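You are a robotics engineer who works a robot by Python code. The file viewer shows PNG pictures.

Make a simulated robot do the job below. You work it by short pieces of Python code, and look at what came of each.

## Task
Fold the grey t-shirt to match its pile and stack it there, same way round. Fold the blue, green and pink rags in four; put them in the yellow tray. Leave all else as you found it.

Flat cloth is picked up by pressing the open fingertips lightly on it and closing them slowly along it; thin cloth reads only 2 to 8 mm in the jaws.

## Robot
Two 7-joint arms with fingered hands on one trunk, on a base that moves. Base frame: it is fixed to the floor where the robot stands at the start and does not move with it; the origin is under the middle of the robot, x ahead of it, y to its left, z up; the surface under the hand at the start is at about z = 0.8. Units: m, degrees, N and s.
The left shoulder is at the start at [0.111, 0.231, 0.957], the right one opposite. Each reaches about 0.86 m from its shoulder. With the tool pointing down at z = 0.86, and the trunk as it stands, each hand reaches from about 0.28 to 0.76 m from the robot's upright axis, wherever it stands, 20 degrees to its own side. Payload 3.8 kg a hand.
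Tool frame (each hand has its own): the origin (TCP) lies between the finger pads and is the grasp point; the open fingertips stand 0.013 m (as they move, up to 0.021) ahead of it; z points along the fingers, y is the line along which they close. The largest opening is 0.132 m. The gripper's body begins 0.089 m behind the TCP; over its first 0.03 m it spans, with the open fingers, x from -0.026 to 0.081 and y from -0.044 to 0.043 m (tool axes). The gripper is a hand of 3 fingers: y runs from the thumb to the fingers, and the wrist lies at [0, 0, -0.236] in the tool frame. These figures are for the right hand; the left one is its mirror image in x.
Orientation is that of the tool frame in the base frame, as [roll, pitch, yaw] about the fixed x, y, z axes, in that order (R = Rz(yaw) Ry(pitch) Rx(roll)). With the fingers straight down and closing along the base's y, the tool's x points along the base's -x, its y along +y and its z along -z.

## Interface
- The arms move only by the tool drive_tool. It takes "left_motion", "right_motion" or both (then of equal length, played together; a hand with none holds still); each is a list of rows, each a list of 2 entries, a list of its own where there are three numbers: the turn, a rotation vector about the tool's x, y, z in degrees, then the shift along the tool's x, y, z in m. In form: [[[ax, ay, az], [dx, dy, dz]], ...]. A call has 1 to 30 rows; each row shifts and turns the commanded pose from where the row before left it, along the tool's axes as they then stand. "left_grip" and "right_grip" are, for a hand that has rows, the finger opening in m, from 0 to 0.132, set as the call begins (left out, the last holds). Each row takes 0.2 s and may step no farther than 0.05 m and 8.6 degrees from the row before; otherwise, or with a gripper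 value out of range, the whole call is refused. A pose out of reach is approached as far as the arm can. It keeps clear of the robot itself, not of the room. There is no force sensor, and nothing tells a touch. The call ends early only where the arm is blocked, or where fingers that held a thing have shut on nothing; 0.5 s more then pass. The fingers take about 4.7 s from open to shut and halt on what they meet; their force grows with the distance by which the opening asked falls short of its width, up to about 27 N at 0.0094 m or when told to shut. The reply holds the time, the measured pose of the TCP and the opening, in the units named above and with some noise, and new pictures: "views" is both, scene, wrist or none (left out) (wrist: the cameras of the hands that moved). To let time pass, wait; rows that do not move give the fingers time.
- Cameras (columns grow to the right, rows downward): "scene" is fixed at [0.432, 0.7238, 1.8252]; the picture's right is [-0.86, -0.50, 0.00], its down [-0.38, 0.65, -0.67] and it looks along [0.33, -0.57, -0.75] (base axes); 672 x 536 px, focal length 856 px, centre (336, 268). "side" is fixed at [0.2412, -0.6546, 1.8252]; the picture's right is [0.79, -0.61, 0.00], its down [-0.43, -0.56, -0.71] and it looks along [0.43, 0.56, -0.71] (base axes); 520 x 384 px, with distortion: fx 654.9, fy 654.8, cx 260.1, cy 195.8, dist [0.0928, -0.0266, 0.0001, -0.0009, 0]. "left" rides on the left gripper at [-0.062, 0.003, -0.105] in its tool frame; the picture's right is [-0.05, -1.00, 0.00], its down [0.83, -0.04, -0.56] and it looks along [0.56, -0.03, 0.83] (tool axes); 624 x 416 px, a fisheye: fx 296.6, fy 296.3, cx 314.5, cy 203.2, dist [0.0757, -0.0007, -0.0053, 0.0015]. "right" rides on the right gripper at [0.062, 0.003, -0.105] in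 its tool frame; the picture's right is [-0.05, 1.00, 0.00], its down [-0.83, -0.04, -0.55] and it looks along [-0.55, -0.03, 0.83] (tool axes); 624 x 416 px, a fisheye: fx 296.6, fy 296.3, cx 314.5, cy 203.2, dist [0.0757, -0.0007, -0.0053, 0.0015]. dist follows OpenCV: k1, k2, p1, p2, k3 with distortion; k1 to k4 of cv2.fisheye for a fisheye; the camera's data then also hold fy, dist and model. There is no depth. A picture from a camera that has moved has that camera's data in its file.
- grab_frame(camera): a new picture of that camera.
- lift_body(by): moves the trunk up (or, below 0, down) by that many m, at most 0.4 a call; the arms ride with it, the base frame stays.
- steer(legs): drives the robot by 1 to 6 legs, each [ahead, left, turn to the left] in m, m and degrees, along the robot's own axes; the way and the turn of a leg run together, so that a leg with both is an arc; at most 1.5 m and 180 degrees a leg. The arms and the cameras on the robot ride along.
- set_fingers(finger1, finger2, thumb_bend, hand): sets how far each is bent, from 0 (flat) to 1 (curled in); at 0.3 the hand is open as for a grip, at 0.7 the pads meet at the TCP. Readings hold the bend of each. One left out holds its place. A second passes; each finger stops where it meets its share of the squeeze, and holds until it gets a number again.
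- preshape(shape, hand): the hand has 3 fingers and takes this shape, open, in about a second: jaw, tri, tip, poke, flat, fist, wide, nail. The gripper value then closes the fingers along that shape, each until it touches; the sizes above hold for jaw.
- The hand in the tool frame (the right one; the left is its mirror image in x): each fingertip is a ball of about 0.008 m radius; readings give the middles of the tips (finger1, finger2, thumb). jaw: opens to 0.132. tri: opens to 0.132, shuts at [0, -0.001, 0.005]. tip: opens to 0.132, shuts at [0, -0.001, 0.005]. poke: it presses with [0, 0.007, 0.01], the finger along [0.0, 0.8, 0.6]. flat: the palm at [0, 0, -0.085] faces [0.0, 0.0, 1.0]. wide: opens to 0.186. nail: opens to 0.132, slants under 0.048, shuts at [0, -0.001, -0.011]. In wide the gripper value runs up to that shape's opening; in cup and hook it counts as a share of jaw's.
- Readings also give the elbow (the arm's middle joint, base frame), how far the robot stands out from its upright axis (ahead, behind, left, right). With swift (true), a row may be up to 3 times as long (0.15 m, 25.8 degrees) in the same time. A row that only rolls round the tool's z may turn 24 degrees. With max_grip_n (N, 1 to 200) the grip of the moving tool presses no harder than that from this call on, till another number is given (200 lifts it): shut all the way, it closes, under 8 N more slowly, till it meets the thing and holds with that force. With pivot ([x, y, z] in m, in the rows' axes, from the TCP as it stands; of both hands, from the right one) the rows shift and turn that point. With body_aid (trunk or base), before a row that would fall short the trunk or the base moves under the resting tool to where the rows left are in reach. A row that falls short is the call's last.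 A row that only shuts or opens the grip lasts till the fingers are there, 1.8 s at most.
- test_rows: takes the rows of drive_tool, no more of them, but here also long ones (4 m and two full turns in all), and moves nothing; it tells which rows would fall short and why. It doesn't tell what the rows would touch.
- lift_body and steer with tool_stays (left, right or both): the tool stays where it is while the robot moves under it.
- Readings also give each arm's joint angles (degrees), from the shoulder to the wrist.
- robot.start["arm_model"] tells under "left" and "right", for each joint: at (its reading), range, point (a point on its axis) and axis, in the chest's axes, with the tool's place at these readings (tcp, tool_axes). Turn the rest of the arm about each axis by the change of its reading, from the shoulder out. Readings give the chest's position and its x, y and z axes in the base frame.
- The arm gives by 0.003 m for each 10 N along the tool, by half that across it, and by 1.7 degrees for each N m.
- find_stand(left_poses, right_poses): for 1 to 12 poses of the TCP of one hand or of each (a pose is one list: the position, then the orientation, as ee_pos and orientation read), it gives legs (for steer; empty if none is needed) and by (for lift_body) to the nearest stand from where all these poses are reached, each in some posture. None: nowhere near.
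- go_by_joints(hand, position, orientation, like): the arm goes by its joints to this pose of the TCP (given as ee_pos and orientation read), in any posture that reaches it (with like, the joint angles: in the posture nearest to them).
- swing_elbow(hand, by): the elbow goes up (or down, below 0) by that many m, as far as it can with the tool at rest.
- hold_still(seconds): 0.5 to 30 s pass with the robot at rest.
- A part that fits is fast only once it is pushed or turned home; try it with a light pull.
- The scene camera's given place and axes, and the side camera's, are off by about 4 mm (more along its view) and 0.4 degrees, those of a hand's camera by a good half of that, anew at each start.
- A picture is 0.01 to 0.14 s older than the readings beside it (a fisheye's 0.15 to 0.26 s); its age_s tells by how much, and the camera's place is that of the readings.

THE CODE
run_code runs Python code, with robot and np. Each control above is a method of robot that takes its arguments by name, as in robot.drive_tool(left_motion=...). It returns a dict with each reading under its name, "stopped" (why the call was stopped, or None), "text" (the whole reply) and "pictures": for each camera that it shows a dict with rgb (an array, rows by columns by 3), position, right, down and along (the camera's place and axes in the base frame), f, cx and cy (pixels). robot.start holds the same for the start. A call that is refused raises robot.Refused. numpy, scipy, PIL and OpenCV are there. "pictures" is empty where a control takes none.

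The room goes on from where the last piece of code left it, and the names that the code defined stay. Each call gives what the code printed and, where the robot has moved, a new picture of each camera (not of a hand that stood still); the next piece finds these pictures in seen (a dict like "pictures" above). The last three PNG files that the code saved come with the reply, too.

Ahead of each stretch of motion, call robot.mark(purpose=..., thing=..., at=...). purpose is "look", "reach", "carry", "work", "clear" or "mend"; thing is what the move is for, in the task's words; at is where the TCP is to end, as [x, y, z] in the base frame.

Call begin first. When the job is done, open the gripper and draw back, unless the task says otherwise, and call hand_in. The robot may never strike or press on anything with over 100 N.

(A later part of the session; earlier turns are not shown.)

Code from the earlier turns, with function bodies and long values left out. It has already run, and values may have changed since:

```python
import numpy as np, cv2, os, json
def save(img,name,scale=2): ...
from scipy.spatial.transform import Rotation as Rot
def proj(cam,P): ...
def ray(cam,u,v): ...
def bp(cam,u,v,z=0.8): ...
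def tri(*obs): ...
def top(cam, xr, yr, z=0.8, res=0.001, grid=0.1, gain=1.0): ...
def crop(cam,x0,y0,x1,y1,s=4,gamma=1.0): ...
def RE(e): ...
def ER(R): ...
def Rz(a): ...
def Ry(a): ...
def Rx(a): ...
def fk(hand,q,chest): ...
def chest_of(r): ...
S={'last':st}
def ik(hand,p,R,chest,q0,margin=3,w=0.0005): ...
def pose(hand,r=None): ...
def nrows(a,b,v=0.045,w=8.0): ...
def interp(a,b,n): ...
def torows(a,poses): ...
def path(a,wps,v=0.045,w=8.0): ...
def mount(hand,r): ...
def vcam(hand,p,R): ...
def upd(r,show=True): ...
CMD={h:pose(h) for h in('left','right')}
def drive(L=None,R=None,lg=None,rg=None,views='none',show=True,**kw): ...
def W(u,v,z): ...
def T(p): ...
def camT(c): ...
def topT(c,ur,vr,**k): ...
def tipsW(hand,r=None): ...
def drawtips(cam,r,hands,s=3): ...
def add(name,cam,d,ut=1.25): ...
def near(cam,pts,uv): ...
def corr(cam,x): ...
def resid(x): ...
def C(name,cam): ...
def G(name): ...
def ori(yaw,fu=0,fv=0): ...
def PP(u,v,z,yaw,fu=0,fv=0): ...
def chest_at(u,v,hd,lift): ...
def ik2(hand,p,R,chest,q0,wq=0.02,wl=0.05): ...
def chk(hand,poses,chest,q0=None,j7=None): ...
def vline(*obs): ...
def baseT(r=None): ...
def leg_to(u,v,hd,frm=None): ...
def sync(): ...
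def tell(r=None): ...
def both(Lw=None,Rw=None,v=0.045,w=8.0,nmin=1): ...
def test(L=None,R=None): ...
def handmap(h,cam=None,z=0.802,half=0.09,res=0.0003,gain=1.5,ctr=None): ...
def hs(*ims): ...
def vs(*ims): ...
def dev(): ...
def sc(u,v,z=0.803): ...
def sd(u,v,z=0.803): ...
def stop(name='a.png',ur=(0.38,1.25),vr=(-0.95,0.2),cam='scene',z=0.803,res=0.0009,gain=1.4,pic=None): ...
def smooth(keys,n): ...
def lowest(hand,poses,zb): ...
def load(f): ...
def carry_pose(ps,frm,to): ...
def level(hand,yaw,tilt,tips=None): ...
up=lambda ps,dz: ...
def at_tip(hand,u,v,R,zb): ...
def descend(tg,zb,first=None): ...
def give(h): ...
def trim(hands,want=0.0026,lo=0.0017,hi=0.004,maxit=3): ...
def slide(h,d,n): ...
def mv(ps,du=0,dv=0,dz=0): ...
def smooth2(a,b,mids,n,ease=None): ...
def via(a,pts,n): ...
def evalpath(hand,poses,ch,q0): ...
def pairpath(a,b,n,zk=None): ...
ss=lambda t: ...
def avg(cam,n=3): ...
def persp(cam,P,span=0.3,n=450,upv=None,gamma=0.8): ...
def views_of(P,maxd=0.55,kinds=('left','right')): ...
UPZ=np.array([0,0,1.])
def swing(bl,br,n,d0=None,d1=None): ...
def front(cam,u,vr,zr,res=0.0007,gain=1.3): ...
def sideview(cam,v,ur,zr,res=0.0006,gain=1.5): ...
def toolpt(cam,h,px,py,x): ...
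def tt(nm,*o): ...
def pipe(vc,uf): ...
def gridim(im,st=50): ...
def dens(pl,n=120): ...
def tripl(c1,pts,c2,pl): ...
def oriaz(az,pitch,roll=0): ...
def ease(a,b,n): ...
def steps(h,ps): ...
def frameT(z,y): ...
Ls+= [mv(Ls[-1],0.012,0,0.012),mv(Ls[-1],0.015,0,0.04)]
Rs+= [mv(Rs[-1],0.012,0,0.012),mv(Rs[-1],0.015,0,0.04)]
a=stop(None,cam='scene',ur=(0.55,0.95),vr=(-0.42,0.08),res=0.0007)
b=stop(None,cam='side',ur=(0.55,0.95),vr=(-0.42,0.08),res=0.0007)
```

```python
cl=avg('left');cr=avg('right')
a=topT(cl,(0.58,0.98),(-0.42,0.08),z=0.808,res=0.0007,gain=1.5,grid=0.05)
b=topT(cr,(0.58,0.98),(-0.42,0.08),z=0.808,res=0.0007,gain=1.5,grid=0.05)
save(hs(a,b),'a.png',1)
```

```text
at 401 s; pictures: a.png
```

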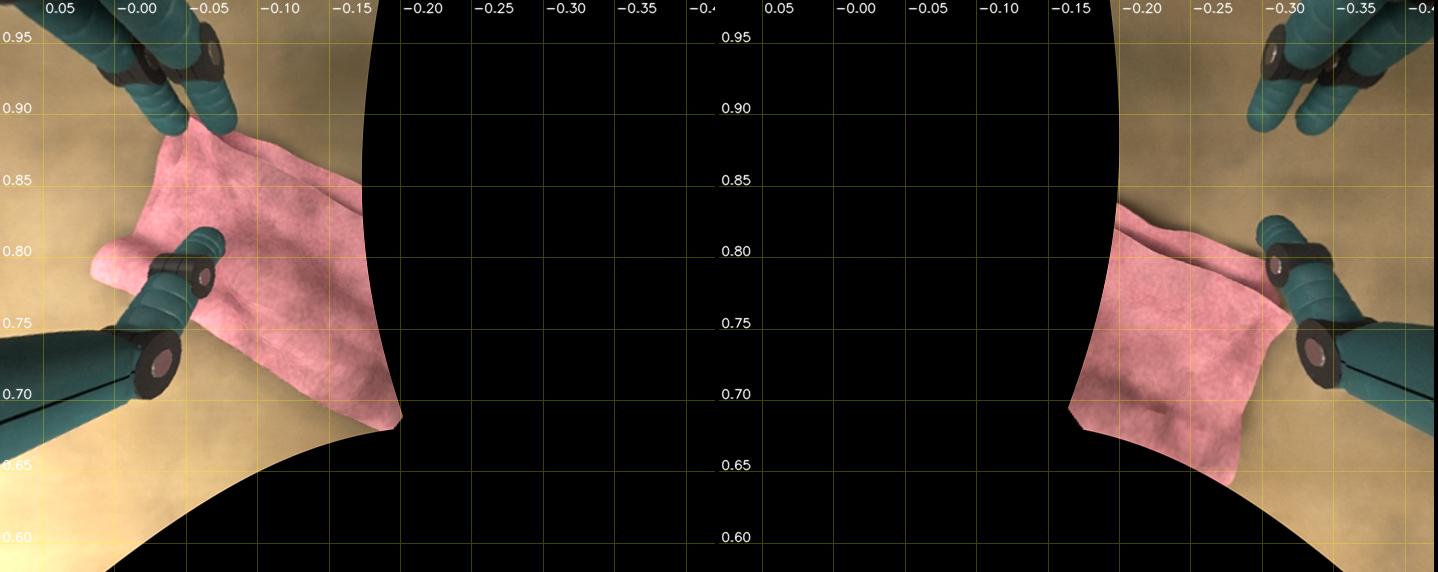

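```python
robot.mark(purpose='reach',thing='pink rag',at=W(0.775,-0.165,0.815).tolist())
n=15
Ls=smooth([(0.835,-0.088,0.871,-91,15,-8),(0.77,-0.01,0.96,-55,14,-7),(0.60,0.06,1.02,0,12,-5)],n)
Rs=smooth([(0.843,-0.286,0.877,269,15,6),(0.81,-0.245,0.905,213,7,3),(0.775,-0.165,0.90,156,0,0)],n)
print(steps('left',Ls),steps('right',Rs))
r=S['last']; chk('right',Rs[2::4],chest_of(r),q0=r['right_joint angles'])
if test(Ls,Rs) and max(steps('left',Ls)[0],steps('right',Rs)[0])<=8.6:
    r=drive(L=Ls,R=Rs,lg=0.06,rg=0.045,show=False); tell()
    a=stop(None,cam='scene',ur=(0.58,0.98),vr=(-0.42,0.08),res=0.0007)
    b=topT(avg('right'),(0.58,0.98),(-0.42,0.08),z=0.808,res=0.0007,gain=1.5,grid=0.05)
    save(hs(a,b),'a.png',1)
```

```text
(np.float64(8.5), np.float64(0.031)) (np.float64(7.7), np.float64(0.014))
  r [ 0.83  -0.274  0.893] [  97.   38.  -96.   51.  -75.   62. -125.] err 0.000 0.0 elbow [ 0.52 -0.42  1.2 ] wrist [ 0.78 -0.29  1.12] 
  r [ 0.812 -0.249  0.905] [ 98.  35. -92.  50. -77.  69. -93.] err 0.000 0.0 elbow [ 0.52 -0.4   1.2 ] wrist [ 0.78 -0.26  1.14] 
  r [ 0.794 -0.213  0.904] [ 99.  30. -92.  48. -76.  74. -60.] err 0.000 0.0 elbow [ 0.53 -0.37  1.19] wrist [ 0.78 -0.22  1.14] 
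  r [ 0.775 -0.165  0.9  ] [101.  21. -92.  41. -74.  79. -28.] err 0.000 0.0 elbow [ 0.53 -0.32  1.19] wrist [ 0.78 -0.17  1.14] 
every row is in reach
base T [ 0.169 -0.107 -0.2  ] out [0.69, 0.28, 0.53, 0.31] stopped None t 404.4 chest z 1.1755
  l [0.5994 0.0603 1.0204] z [ 0.2  -0.09 -0.98] y [ 0.01  1.   -0.09] w 0.059 elb [0.43 0.35 1.24] q [91, 71, -66, 121, -89, 83, -18]
  r [ 0.7743 -0.1657  0.8984] z [-0. -0. -1.] y [-0.41 -0.91  0.  ] w 0.0455 elb [ 0.52 -0.3   1.22] q [110, 18, -122, 41, -44, 69, -34]
at 404 s; pictures: scene, right, left, side, a.png
```

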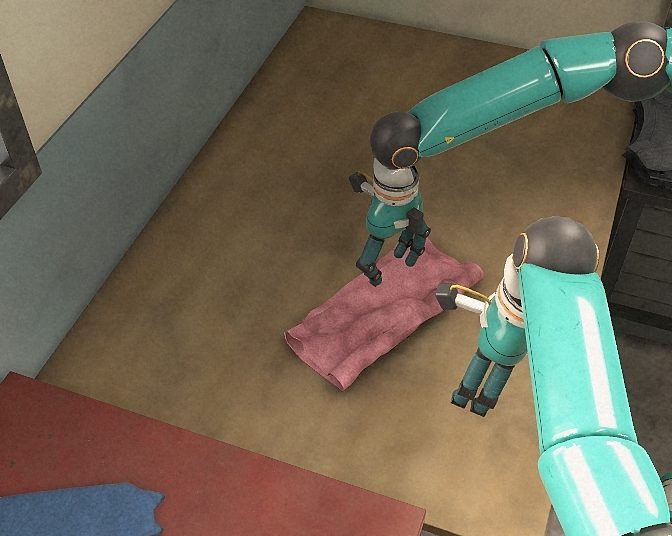

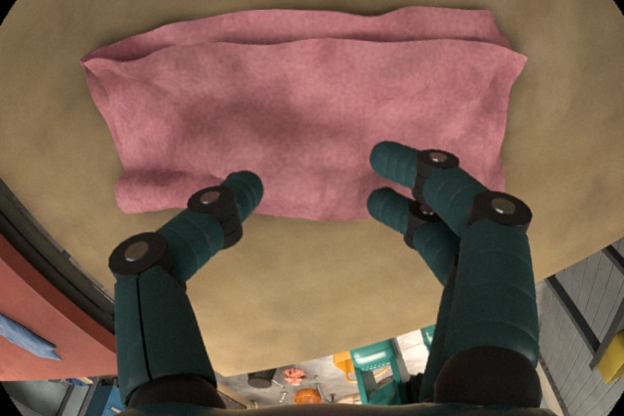

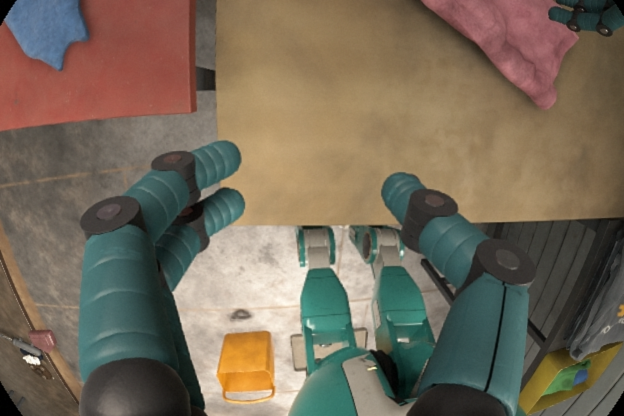

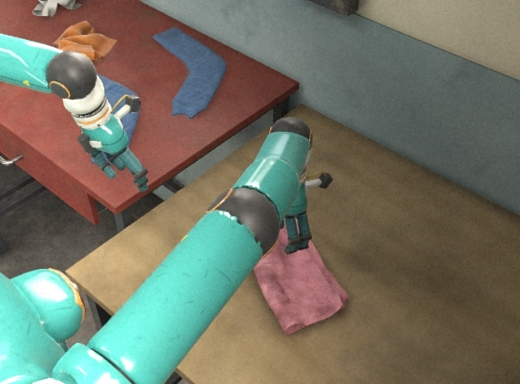

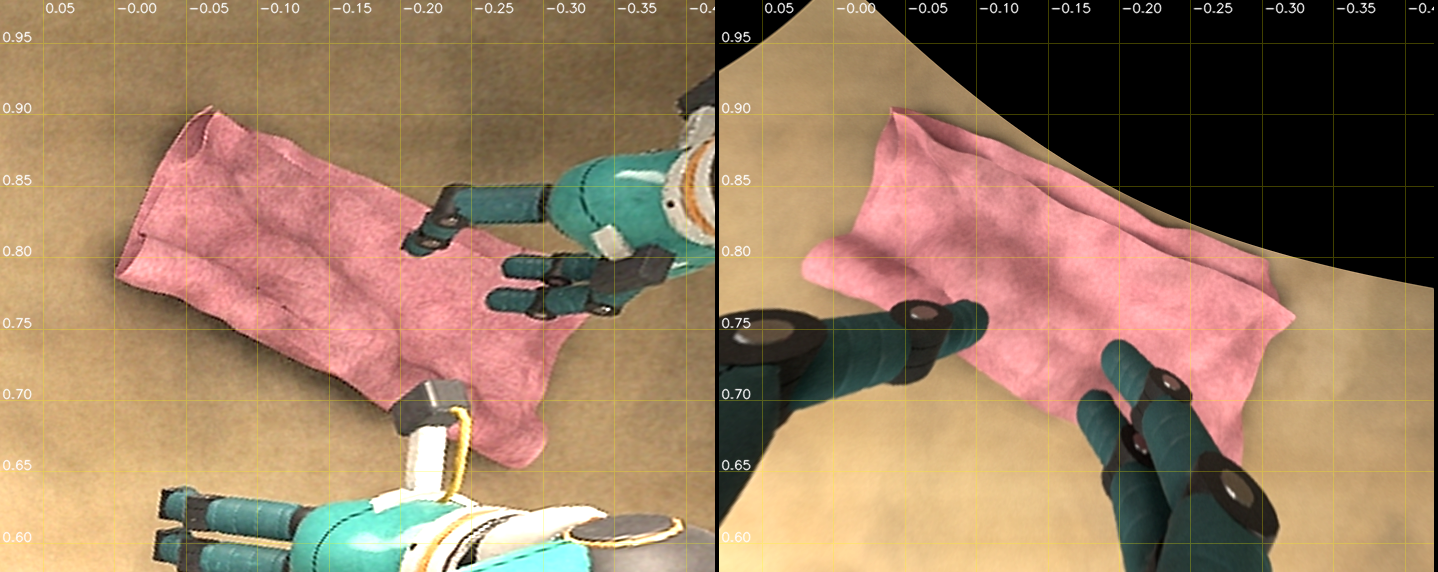

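```python
c2=avg('right'); cs=avg('scene'); cd=avg('side')
tt('top far-right corner',(cr,171,222),(c2,526,57))
tt('top far-left',(c2,81,62),(cs,286,331))
tt('fold right',(c2,505,190),(cd,287,334))
for nm,px in[('bottom far right',(492,11)),('bottom far mid',(300,11)),('top hem mid',(300,41)),('left mid',(108,135)),('right mid',(506,115)),('fold mid',(310,220)),('fold left',(120,208))]:
    print(nm,T(bp(c2,*px,z=0.808)).round(3),T(bp(c2,*px,z=0.82)).round(3))
P=W(0.775,-0.165,0.81)
im1,_=persp(cd,P,0.38,700); im2,_=persp(cs,P,0.38,700)
save(hs(im1,im2),'a.png',1); save(c2['rgb'],'b.png',2)
```

```text
top far-right corner [ 0.7625 -0.3159  0.8182] [0.0003 0.0003]
top far-left [ 0.8961 -0.0546  0.8258] [0.0006 0.0006]
fold right [ 0.6543 -0.2824  0.8094] [0.0037 0.0037]
bottom far right [ 0.797 -0.305  0.808] [ 0.8   -0.298  0.82 ]
bottom far mid [ 0.844 -0.19   0.808] [ 0.843 -0.19   0.82 ]
top hem mid [ 0.828 -0.181  0.808] [ 0.828 -0.182  0.82 ]
left mid [ 0.847 -0.021  0.808] [ 0.846 -0.032  0.82 ]
right mid [ 0.722 -0.297  0.808] [ 0.729 -0.29   0.82 ]
fold mid [ 0.705 -0.124  0.808] [ 0.712 -0.129  0.82 ]
fold left [0.792 0.022 0.808] [0.795 0.009 0.82 ]
at 404 s; pictures: a.png, b.png
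```

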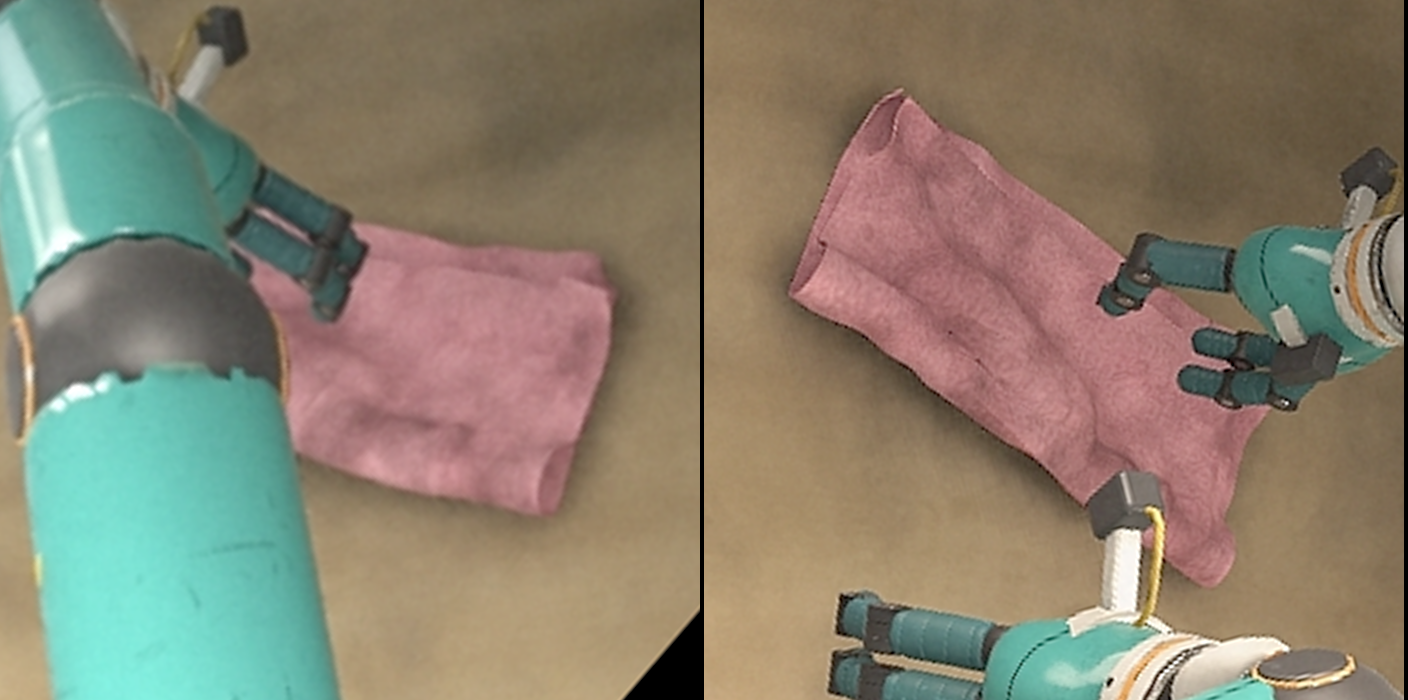

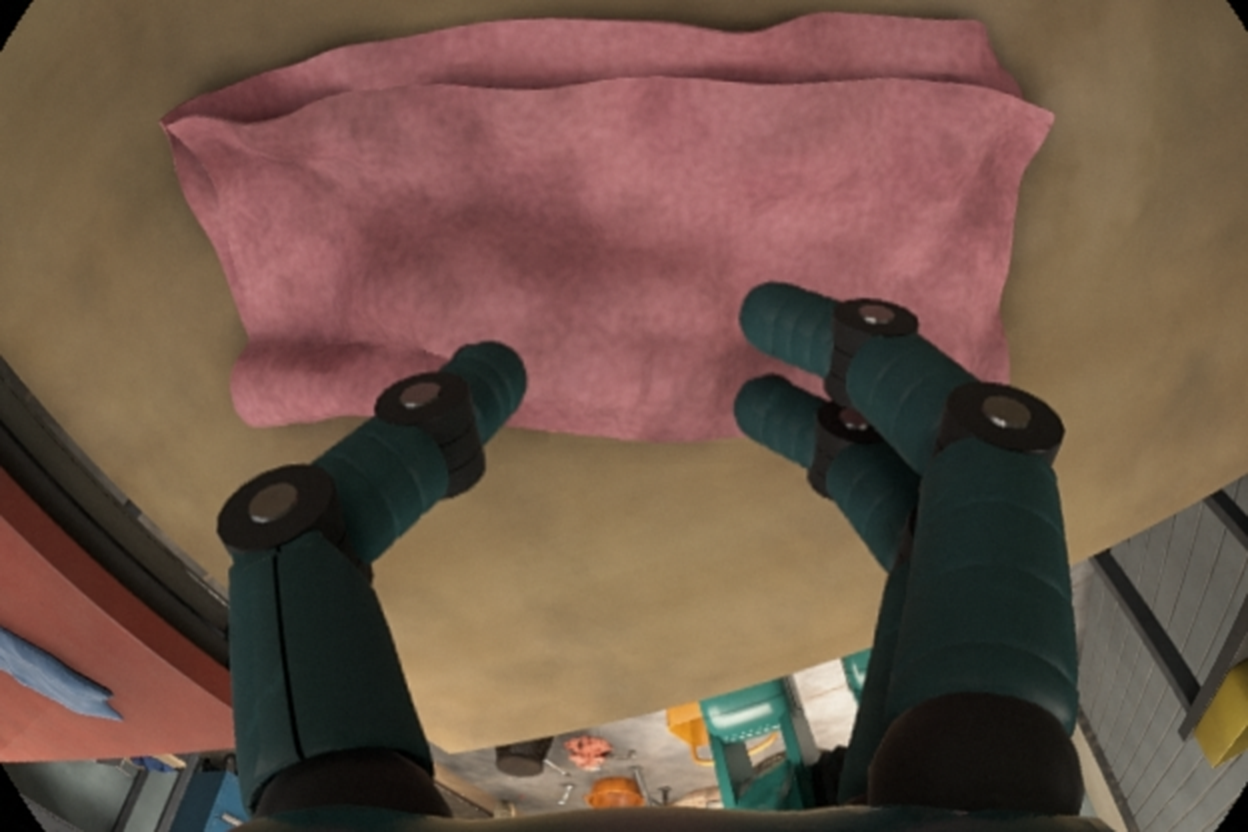

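```python
robot.mark(purpose='reach',thing='pink rag',at=W(0.778,-0.160,0.815).tolist())
tips=np.array(S['last']['right_fingertips'])
RR_=level('right',155.5,0,tips)
r=descend({'right':(0.778,-0.160,RR_)},{'right':0.8025})
dev(); print(give('right'))
save(handmap('right',G('right'),half=0.12,res=0.0004),'a.png',1)
```

```text
left dev mm [-0.9  0.4  0.7] rot [-0.1  0.1  0. ] w 0.059 tips [[-11.9, 37.2, 5.4], [11.4, 37.4, 5.8], [0.2, -38.8, 3.6]] tipz [1.0067 1.0015 1.0125] [0.52, 0.52, 0.52]
right dev mm [-0.2 -0.4  2.6] rot [-0.1  0.1  0.1] w 0.0457 tips [[11.6, 30.5, 3.8], [-12.5, 30.4, 4.2], [0.1, -31.8, 4.2]] tipz [0.8056 0.8051 0.805 ] [0.56, 0.57, 0.56]
0.0026000000000000467
at 406 s; pictures: scene, right, side, a.png
```

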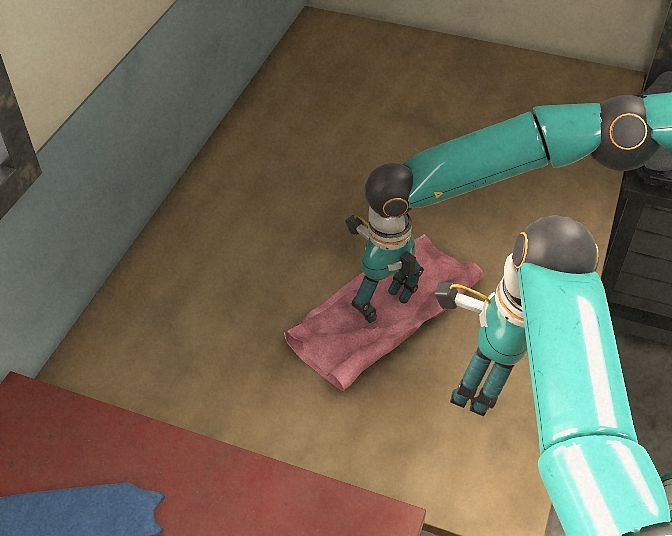

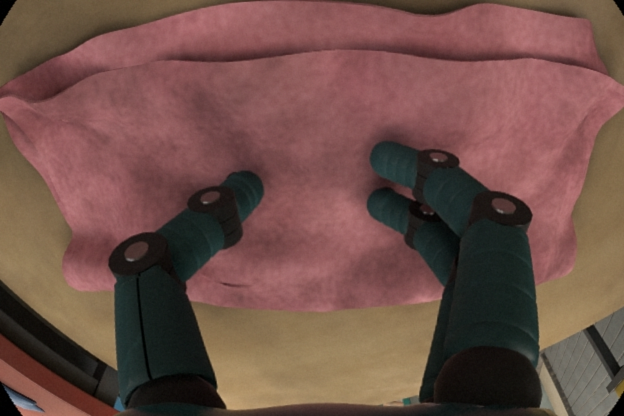

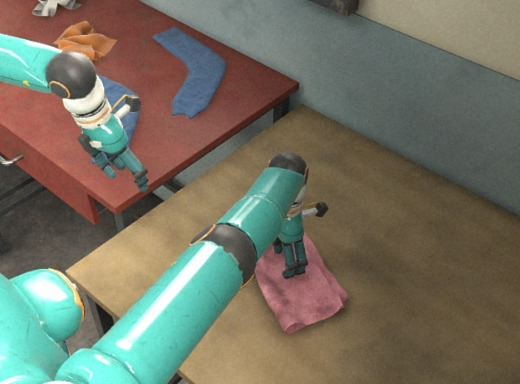

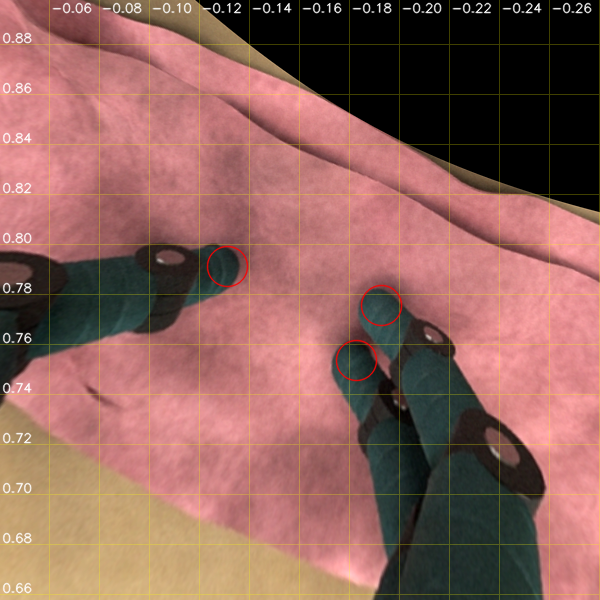

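```python
robot.mark(purpose='work',thing='pink rag',at=W(0.778,-0.160,0.881).tolist())
r=drive(R=[CMD['right']]*2,rg=0,max_grip_n=12,show=False); dev()
b0=G('right')['rgb']
if not r['stopped']:
    e=CMD['right']
    r=drive(R=[up(e,z) for z in(0.006,0.016,0.03,0.048,0.066)],show=False); dev()
P=W(0.778,-0.16,0.84)
im1,_=persp(avg('side'),P,0.38,600); im2,_=persp(avg('scene'),P,0.38,600)
save(hs(im1,im2),'a.png',1); save(hs(b0,G('right')['rgb']),'b.png',1)
```

```text
left dev mm [-0.7  0.3  0.9] rot [-0.1  0.1  0. ] w 0.059 tips [[-11.9, 37.2, 5.4], [11.4, 37.4, 5.8], [0.2, -38.8, 3.6]] tipz [1.0069 1.0017 1.0127] [0.52, 0.52, 0.52]
right dev mm [ 0.6 -1.4  2.8] rot [-0.1  0.2  0.2] w 0.0032 tips [[11.8, 5.6, 4.5], [-12.2, 7.4, 4.8], [-0.4, -10.7, 4.3]] tipz [0.8051 0.8047 0.8052] [0.71, 0.7, 0.68]
left dev mm [-0.3  0.4  0.6] rot [-0.1  0.1  0. ] w 0.059 tips [[-11.9, 37.2, 5.4], [11.4, 37.4, 5.8], [0.2, -38.8, 3.6]] tipz [1.0066 1.0014 1.0124] [0.52, 0.52, 0.52]
right dev mm [-0.4 -0.2  0.3] rot [-0.   0.1  0.1] w 0.0027 tips [[11.5, 5.0, 4.1], [-11.7, 6.4, 4.9], [-0.4, -10.7, 4.3]] tipz [0.8689 0.8681 0.8687] [0.71, 0.71, 0.68]
at 411 s; pictures: scene, right, side, a.png, b.png
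```

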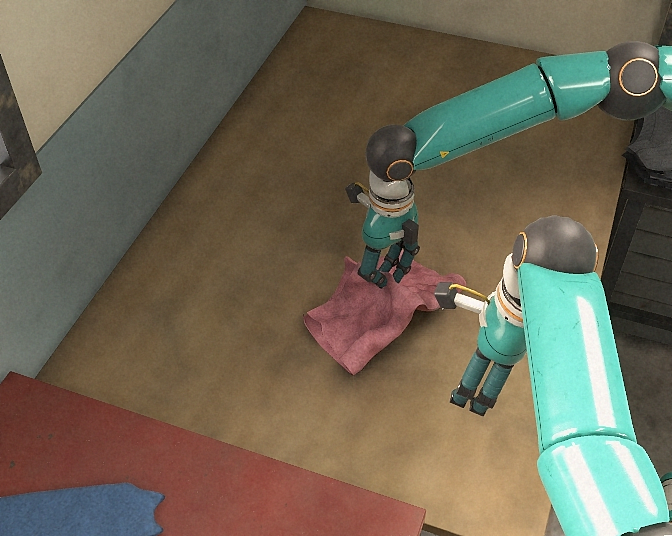

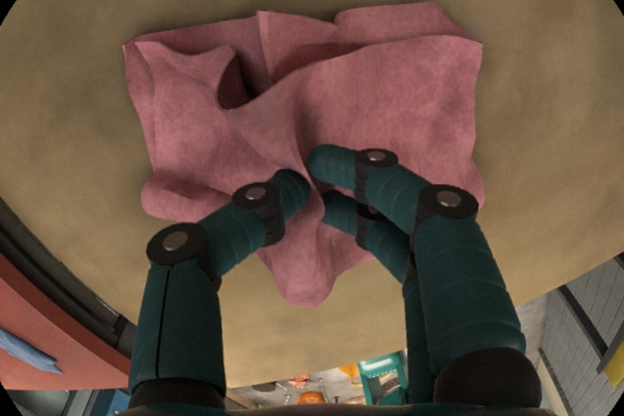

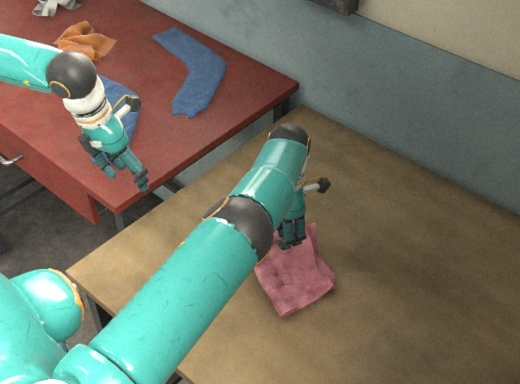

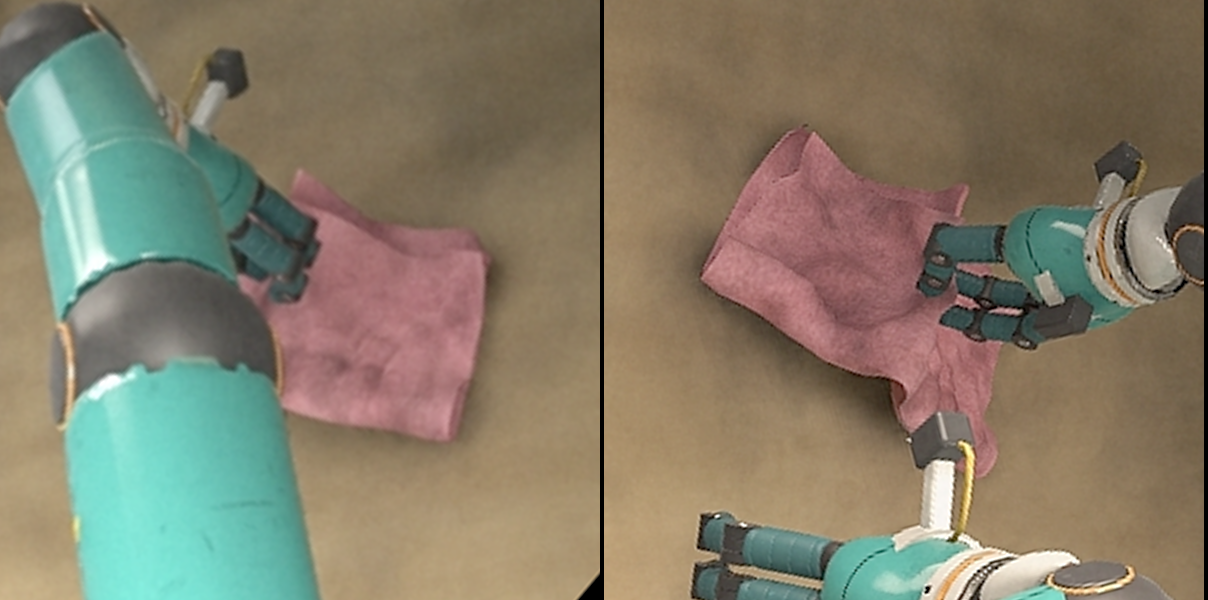

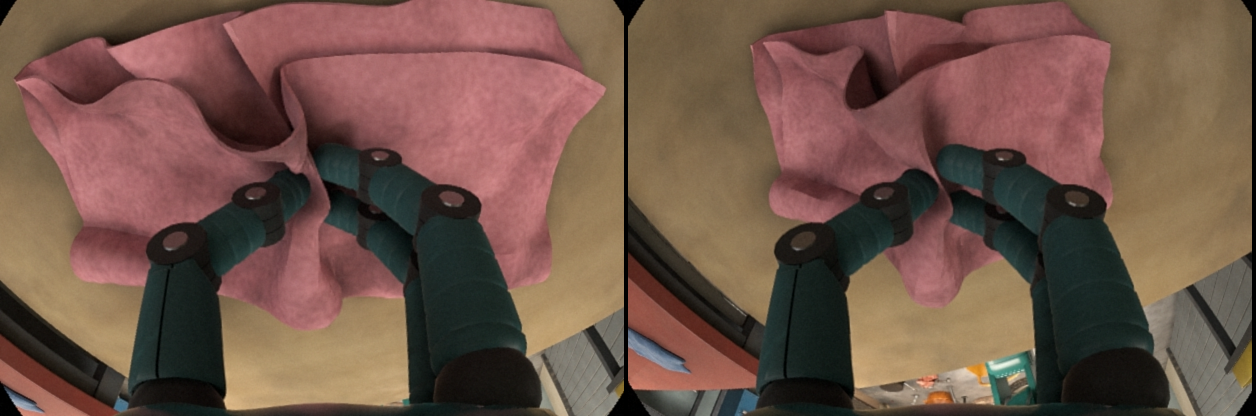

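```python
c3=avg('right'); cs=avg('scene'); cd=avg('side'); cl=avg('left')
im1,k1=persp(cd,P,0.38,600); im2,k2=persp(cs,P,0.38,600)
tt('bottom ridge',(c3,258,11),(k1,300,170),(k2,364,186))
tt('bottom ridge 2',(k1,300,170),(k2,364,186))
tt('far-left',(c3,123,45),(k2,205,127))
tt('top far-right',(c3,482,43),(k1,490,255))
im3,k3=persp(cl,P,0.38,600)
im1,_=persp(cd,P,0.25,700); im2,_=persp(cs,P,0.25,700)
save(hs(im1,im2),'a.png',1); save(c3['rgb'],'b.png',2); save(im3,'c.png',1)
```

```text
bottom ridge [ 0.8478 -0.178   0.8797] [0.0037 0.0029 0.0014]
bottom ridge 2 [ 0.8479 -0.1806  0.8785] [0.0002 0.0002]
far-left [ 0.8833 -0.0946  0.8261] [0.0005 0.0005]
top far-right [ 0.7899 -0.2771  0.8114] [0.0032 0.0032]
at 411 s; pictures: a.png, b.png, c.png
```

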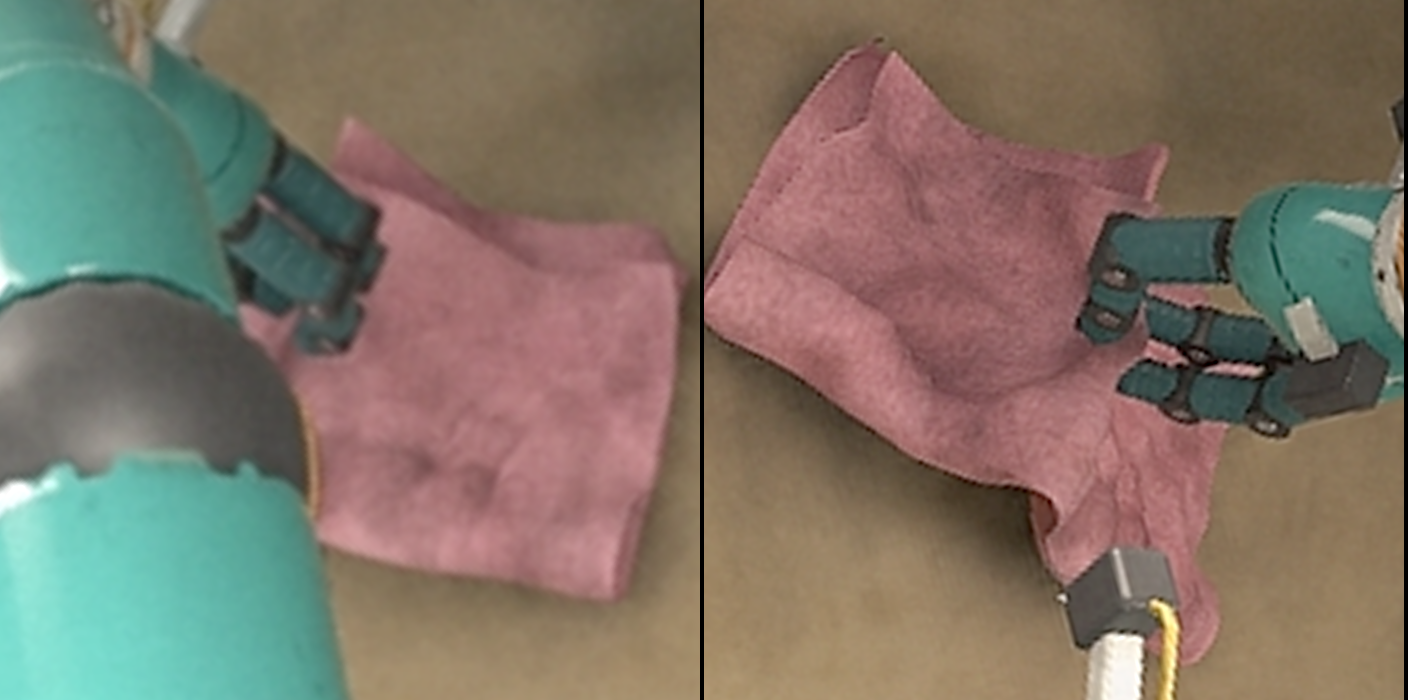

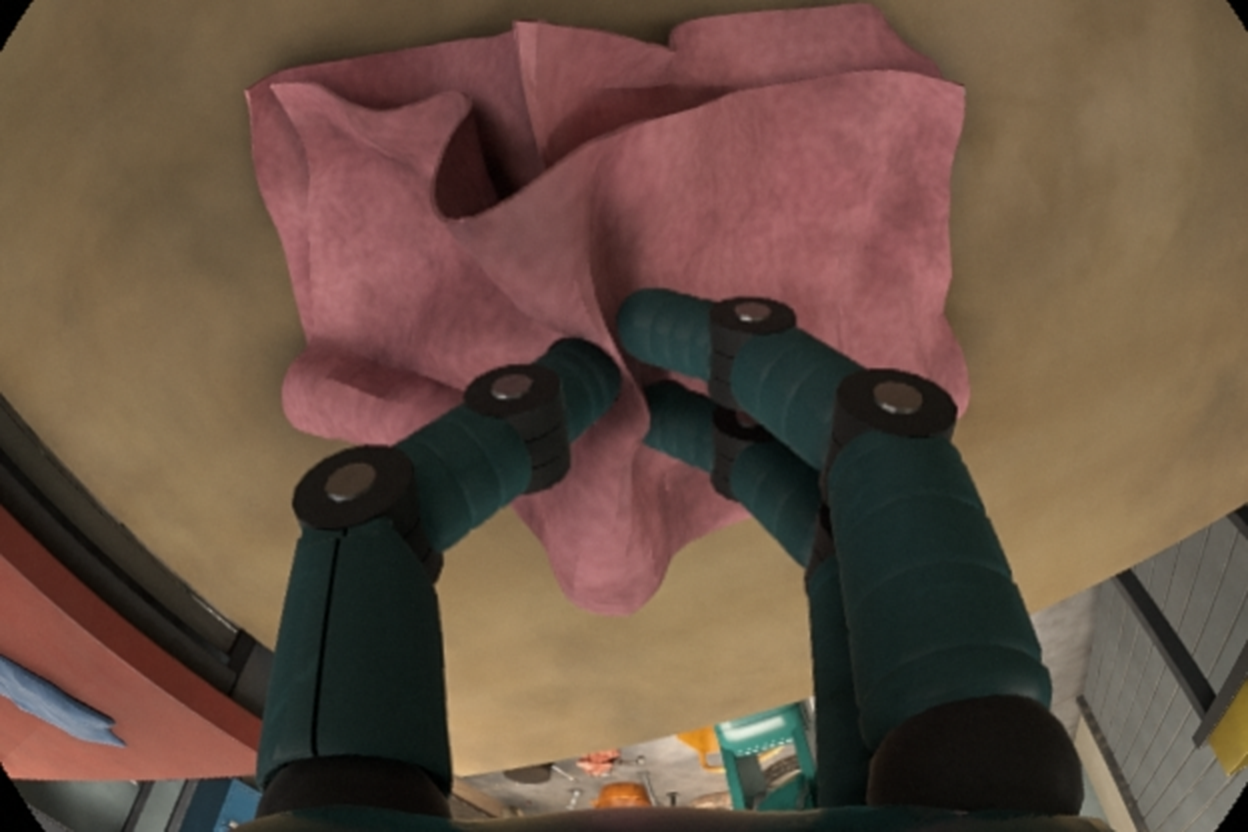

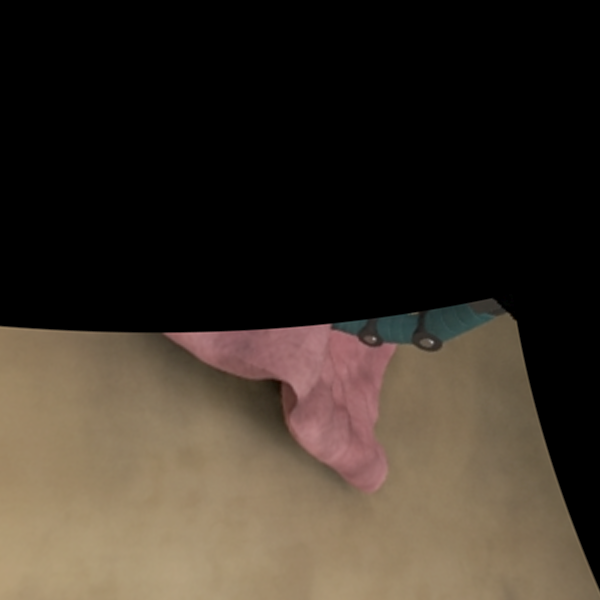

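```python
robot.mark(purpose='work',thing='pink rag',at=W(0.76,-0.16,1.02).tolist())
e=CMD['right']
Rs=[mv(e,du,0,dz) for du,dz in[(0,0.015),(0,0.035),(0,0.055),(0,0.075),(-0.003,0.095),(-0.008,0.115),(-0.014,0.13),(-0.018,0.139)]]
if test(None,Rs):
    r=drive(R=Rs,show=False); dev(); tell()
P=W(0.76,-0.16,0.94)
c3=avg('right'); cs=avg('scene'); cd=avg('side'); cl=avg('left')
im1,k1=persp(cd,P,0.34,600,upv=UPZ); im2,k2=persp(cs,P,0.34,600,upv=UPZ); im3,k3=persp(cl,P,0.34,600,upv=UPZ)
save(hs(im1,im2),'a.png',1); save(hs(im3,c3['rgb']),'b.png',1)
```

```text
every row is in reach
left dev mm [-0.2  0.4  0.5] rot [-0.1  0.1  0. ] w 0.059 tips [[-11.9, 37.2, 5.4], [11.4, 37.4, 5.8], [0.2, -38.8, 3.6]] tipz [1.0065 1.0013 1.0123] [0.52, 0.52, 0.52]
right dev mm [-0.8 -0.4 -0.1] rot [-0.1  0.1  0.1] w 0.0027 tips [[11.5, 5.0, 4.1], [-11.7, 6.4, 4.9], [-0.4, -10.7, 4.3]] tipz [1.0075 1.0067 1.0073] [0.71, 0.71, 0.68]
base T [ 0.169 -0.107 -0.2  ] out [0.67, 0.28, 0.53, 0.3] stopped None t 412.7 chest z 1.1751
  l [0.5998 0.0604 1.0205] z [ 0.21 -0.09 -0.97] y [ 0.01  1.   -0.09] w 0.059 elb [0.43 0.35 1.24] q [91, 71, -66, 121, -89, 83, -18]
  r [ 0.7592 -0.1604  1.0196] z [ 0. -0. -1.] y [-0.42 -0.91  0.  ] w 0.0027 elb [ 0.51 -0.31  1.31] q [122, 25, -120, 49, -42, 76, -30]
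at 413 s; pictures: scene, right, side, a.png, b.png
```

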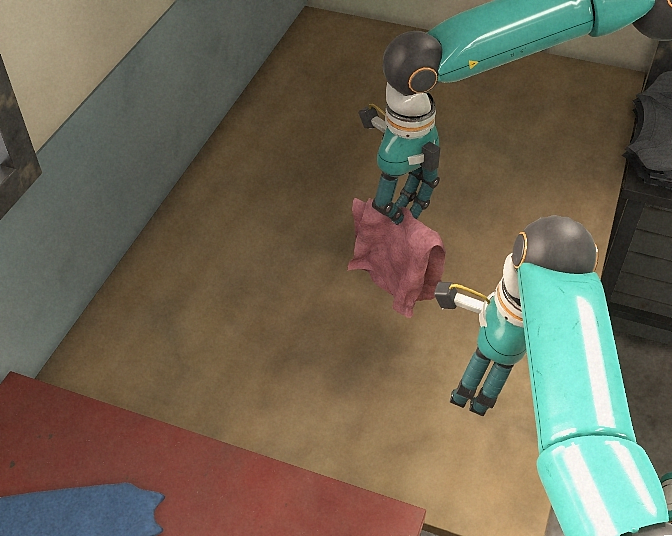

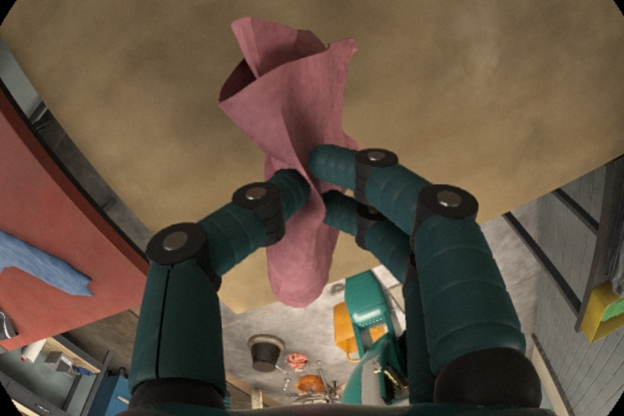

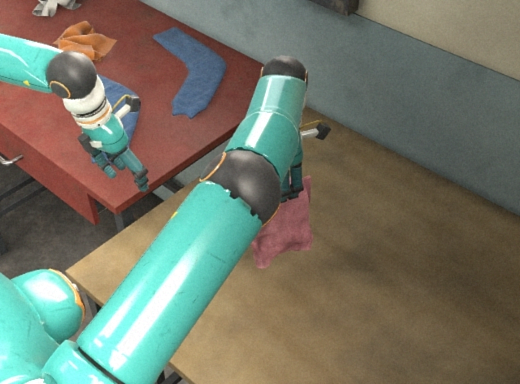

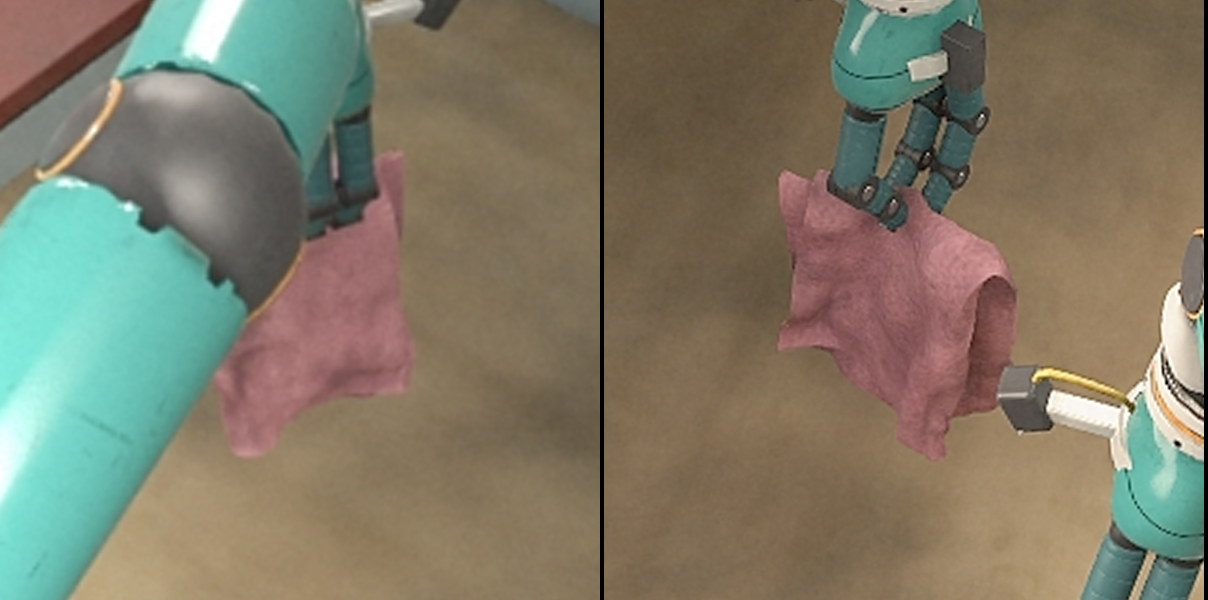

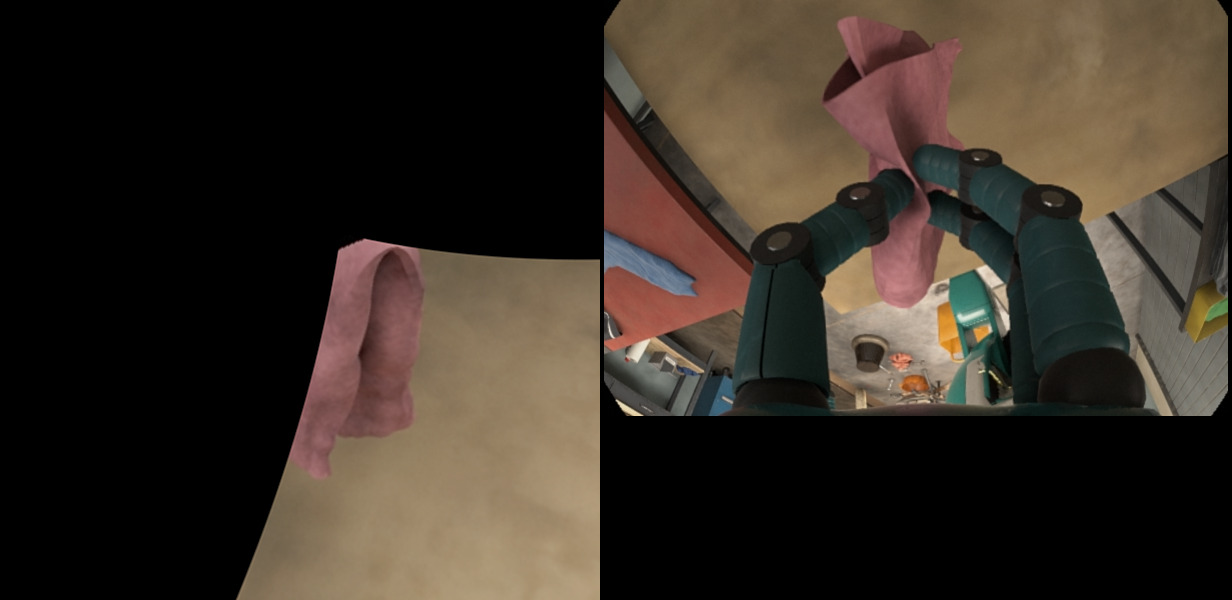

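```python
pR,RRm=pose('right')
def tl(nm,*o):
    Pp,e=tri(*o); print(nm,'T',T(Pp).round(3),'tool',(RRm.T@(Pp-pR)).round(3),e)
tl('thumb-side loop end',(k2,335,457),(k3,322,477))
tl('finger-side loop end',(k1,250,455),(k3,400,430))
tl('top loop',(k2,392,276),(k3,393,249))
tl('ridge far',(k2,176,171),(k1,400,151),(c3,233,22))
tl('finger-side far end',(k1,408,390),(c3,356,42))
B1=(0.11,-0.09,-68)
lift=0.23
ch=chest_at(*B1,lift)
chk('right',[PP(0.003,-0.76,1.10,0),PP(0.003,-0.80,1.03,0),PP(0.003,-0.79,0.97,0,0,-15),PP(0.003,-0.72,0.90,0,0,-30),PP(0.003,-0.68,0.87,0,0,-30)],ch,q0=S['last']['right_joint angles'],j7=60)
above=PP(0.003,-0.74,1.10,0)
cp=carry_pose(above,baseT(),B1); print(T(cp[0]),T(cp[1][:,1]))
print(leg_to(*B1))
print(S['last']['trunk travel left (down, up)'])
```

```text
thumb-side loop end T [ 0.729 -0.129  0.841] tool [-0.041 -0.017  0.179] [0.0033 0.0033]
finger-side loop end T [ 0.699 -0.168  0.86 ] tool [-0.052  0.032  0.159] [0.0052 0.0052]
top loop T [ 0.701 -0.129  1.007] tool [-0.066 -0.004  0.012] [0.0009 0.0009]
ridge far T [ 0.832 -0.169  1.013] tool [ 0.07  -0.023  0.007] [0.0017 0.0038 0.0044]
finger-side far end T [ 0.792 -0.214  0.873] tool [0.052 0.035 0.147] [0.0014 0.0014]
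  r [ 0.003 -0.76   1.1  ] [ 125.   67. -107.   63.  -62.   90.   39.] err 0.000 0.0 elbow [-0.16 -0.51  1.32] wrist [ 0.   -0.76  1.34] 
  r [ 0.003 -0.8    1.03 ] [ 114.   61. -101.   52.  -65.   87.   33.] err 0.000 0.0 elbow [-0.14 -0.54  1.27] wrist [ 0.   -0.8   1.27] 
  r [ 0.003 -0.79   0.97 ] [105.  72. -94.  82. -87.  69.  55.] err 0.000 0.0 elbow [-0.21 -0.52  1.25] wrist [ 0.   -0.73  1.2 ] 
  r [ 0.003 -0.72   0.9  ] [  91.   80.  -90.  113. -123.   64.   89.] err 0.000 0.0 elbow [-0.26 -0.5   1.21] wrist [ 0.  -0.6  1.1] 
  r [ 0.003 -0.68   0.87 ] [  84.   79.  -87.  120. -130.   67.   96.] err 0.000 0.0 elbow [-0.26 -0.5   1.19] wrist [ 0.   -0.56  1.07] 
[ 0.73073468 -0.45193151  1.1       ] [-0.92587058  0.37784079  0.        ]
[-0.0624, -0.0201, -67.8]
[-0.471, 0.011]
at 413 s; pictures: none, as the robot has not moved
```

```python
robot.mark(purpose='carry',thing='pink rag',at=T if False else W(0.003,-0.74,1.10).tolist())
Rs=interp(CMD['right'],cp,14)
# soften start and end
ss=np.array([0.03,0.085,0.155,0.235,0.32,0.405,0.49,0.575,0.66,0.745,0.825,0.895,0.95,0.985,1.0])
rv=Rot.from_matrix(CMD['right'][1].T@cp[1]).as_rotvec()
Rs=[(CMD['right'][0]+(cp[0]-CMD['right'][0])*s,CMD['right'][1]@Rot.from_rotvec(rv*s).as_matrix()) for s in ss]
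print(steps('right',Rs))
if test(None,Rs):
    r=drive(R=Rs,show=False); tell()
    if not r['stopped'] and r['right_gripper_width']>0.0015:
        r=robot.steer(legs=[leg_to(*B1)]); upd(r,False); sync(); tell()
c3=avg('right'); cl=avg('left')
P=W(0.003,-0.72,0.92)
im3,k3=persp(cl,P,0.5,700,upv=UPZ)
b=topT(c3,(-0.16,0.16),(-0.92,-0.52),z=0.83,res=0.0006,gain=1.5,grid=0.05)
save(hs(im3,b),'a.png',1)
```

```text
(np.float64(7.5), np.float64(0.026))
every row is in reach
base T [ 0.169 -0.107 -0.2  ] out [0.62, 0.28, 0.53, 0.47] stopped None t 416.8 chest z 1.175
  l [0.5995 0.0607 1.0209] z [ 0.21 -0.09 -0.97] y [ 0.01  1.   -0.09] w 0.059 elb [0.43 0.35 1.24] q [91, 71, -66, 121, -89, 83, -18]
  r [ 0.7295 -0.4525  1.0993] z [-0.  0. -1.] y [-0.93  0.38  0.  ] w 0.0027 elb [ 0.44 -0.51  1.35] q [127, 62, -123, 64, -51, 83, 37]
base T [  0.111  -0.091 -66.8  ] out [0.62, 0.28, 0.53, 0.47] stopped None t 420.4 chest z 1.1749
  l [ 0.436  -0.4216  1.0205] z [ 0.   -0.22 -0.97] y [ 0.92  0.39 -0.09] w 0.059 elb [ 0.64 -0.15  1.24] q [91, 71, -66, 121, -89, 83, -18]
  r [ 0.017  -0.7447  1.0993] z [-0.  0. -1.] y [-0.02  1.    0.  ] w 0.0027 elb [-0.15 -0.5   1.35] q [127, 62, -123, 64, -51, 83, 37]
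at 421 s; pictures: scene, right, left, side, a.png
```

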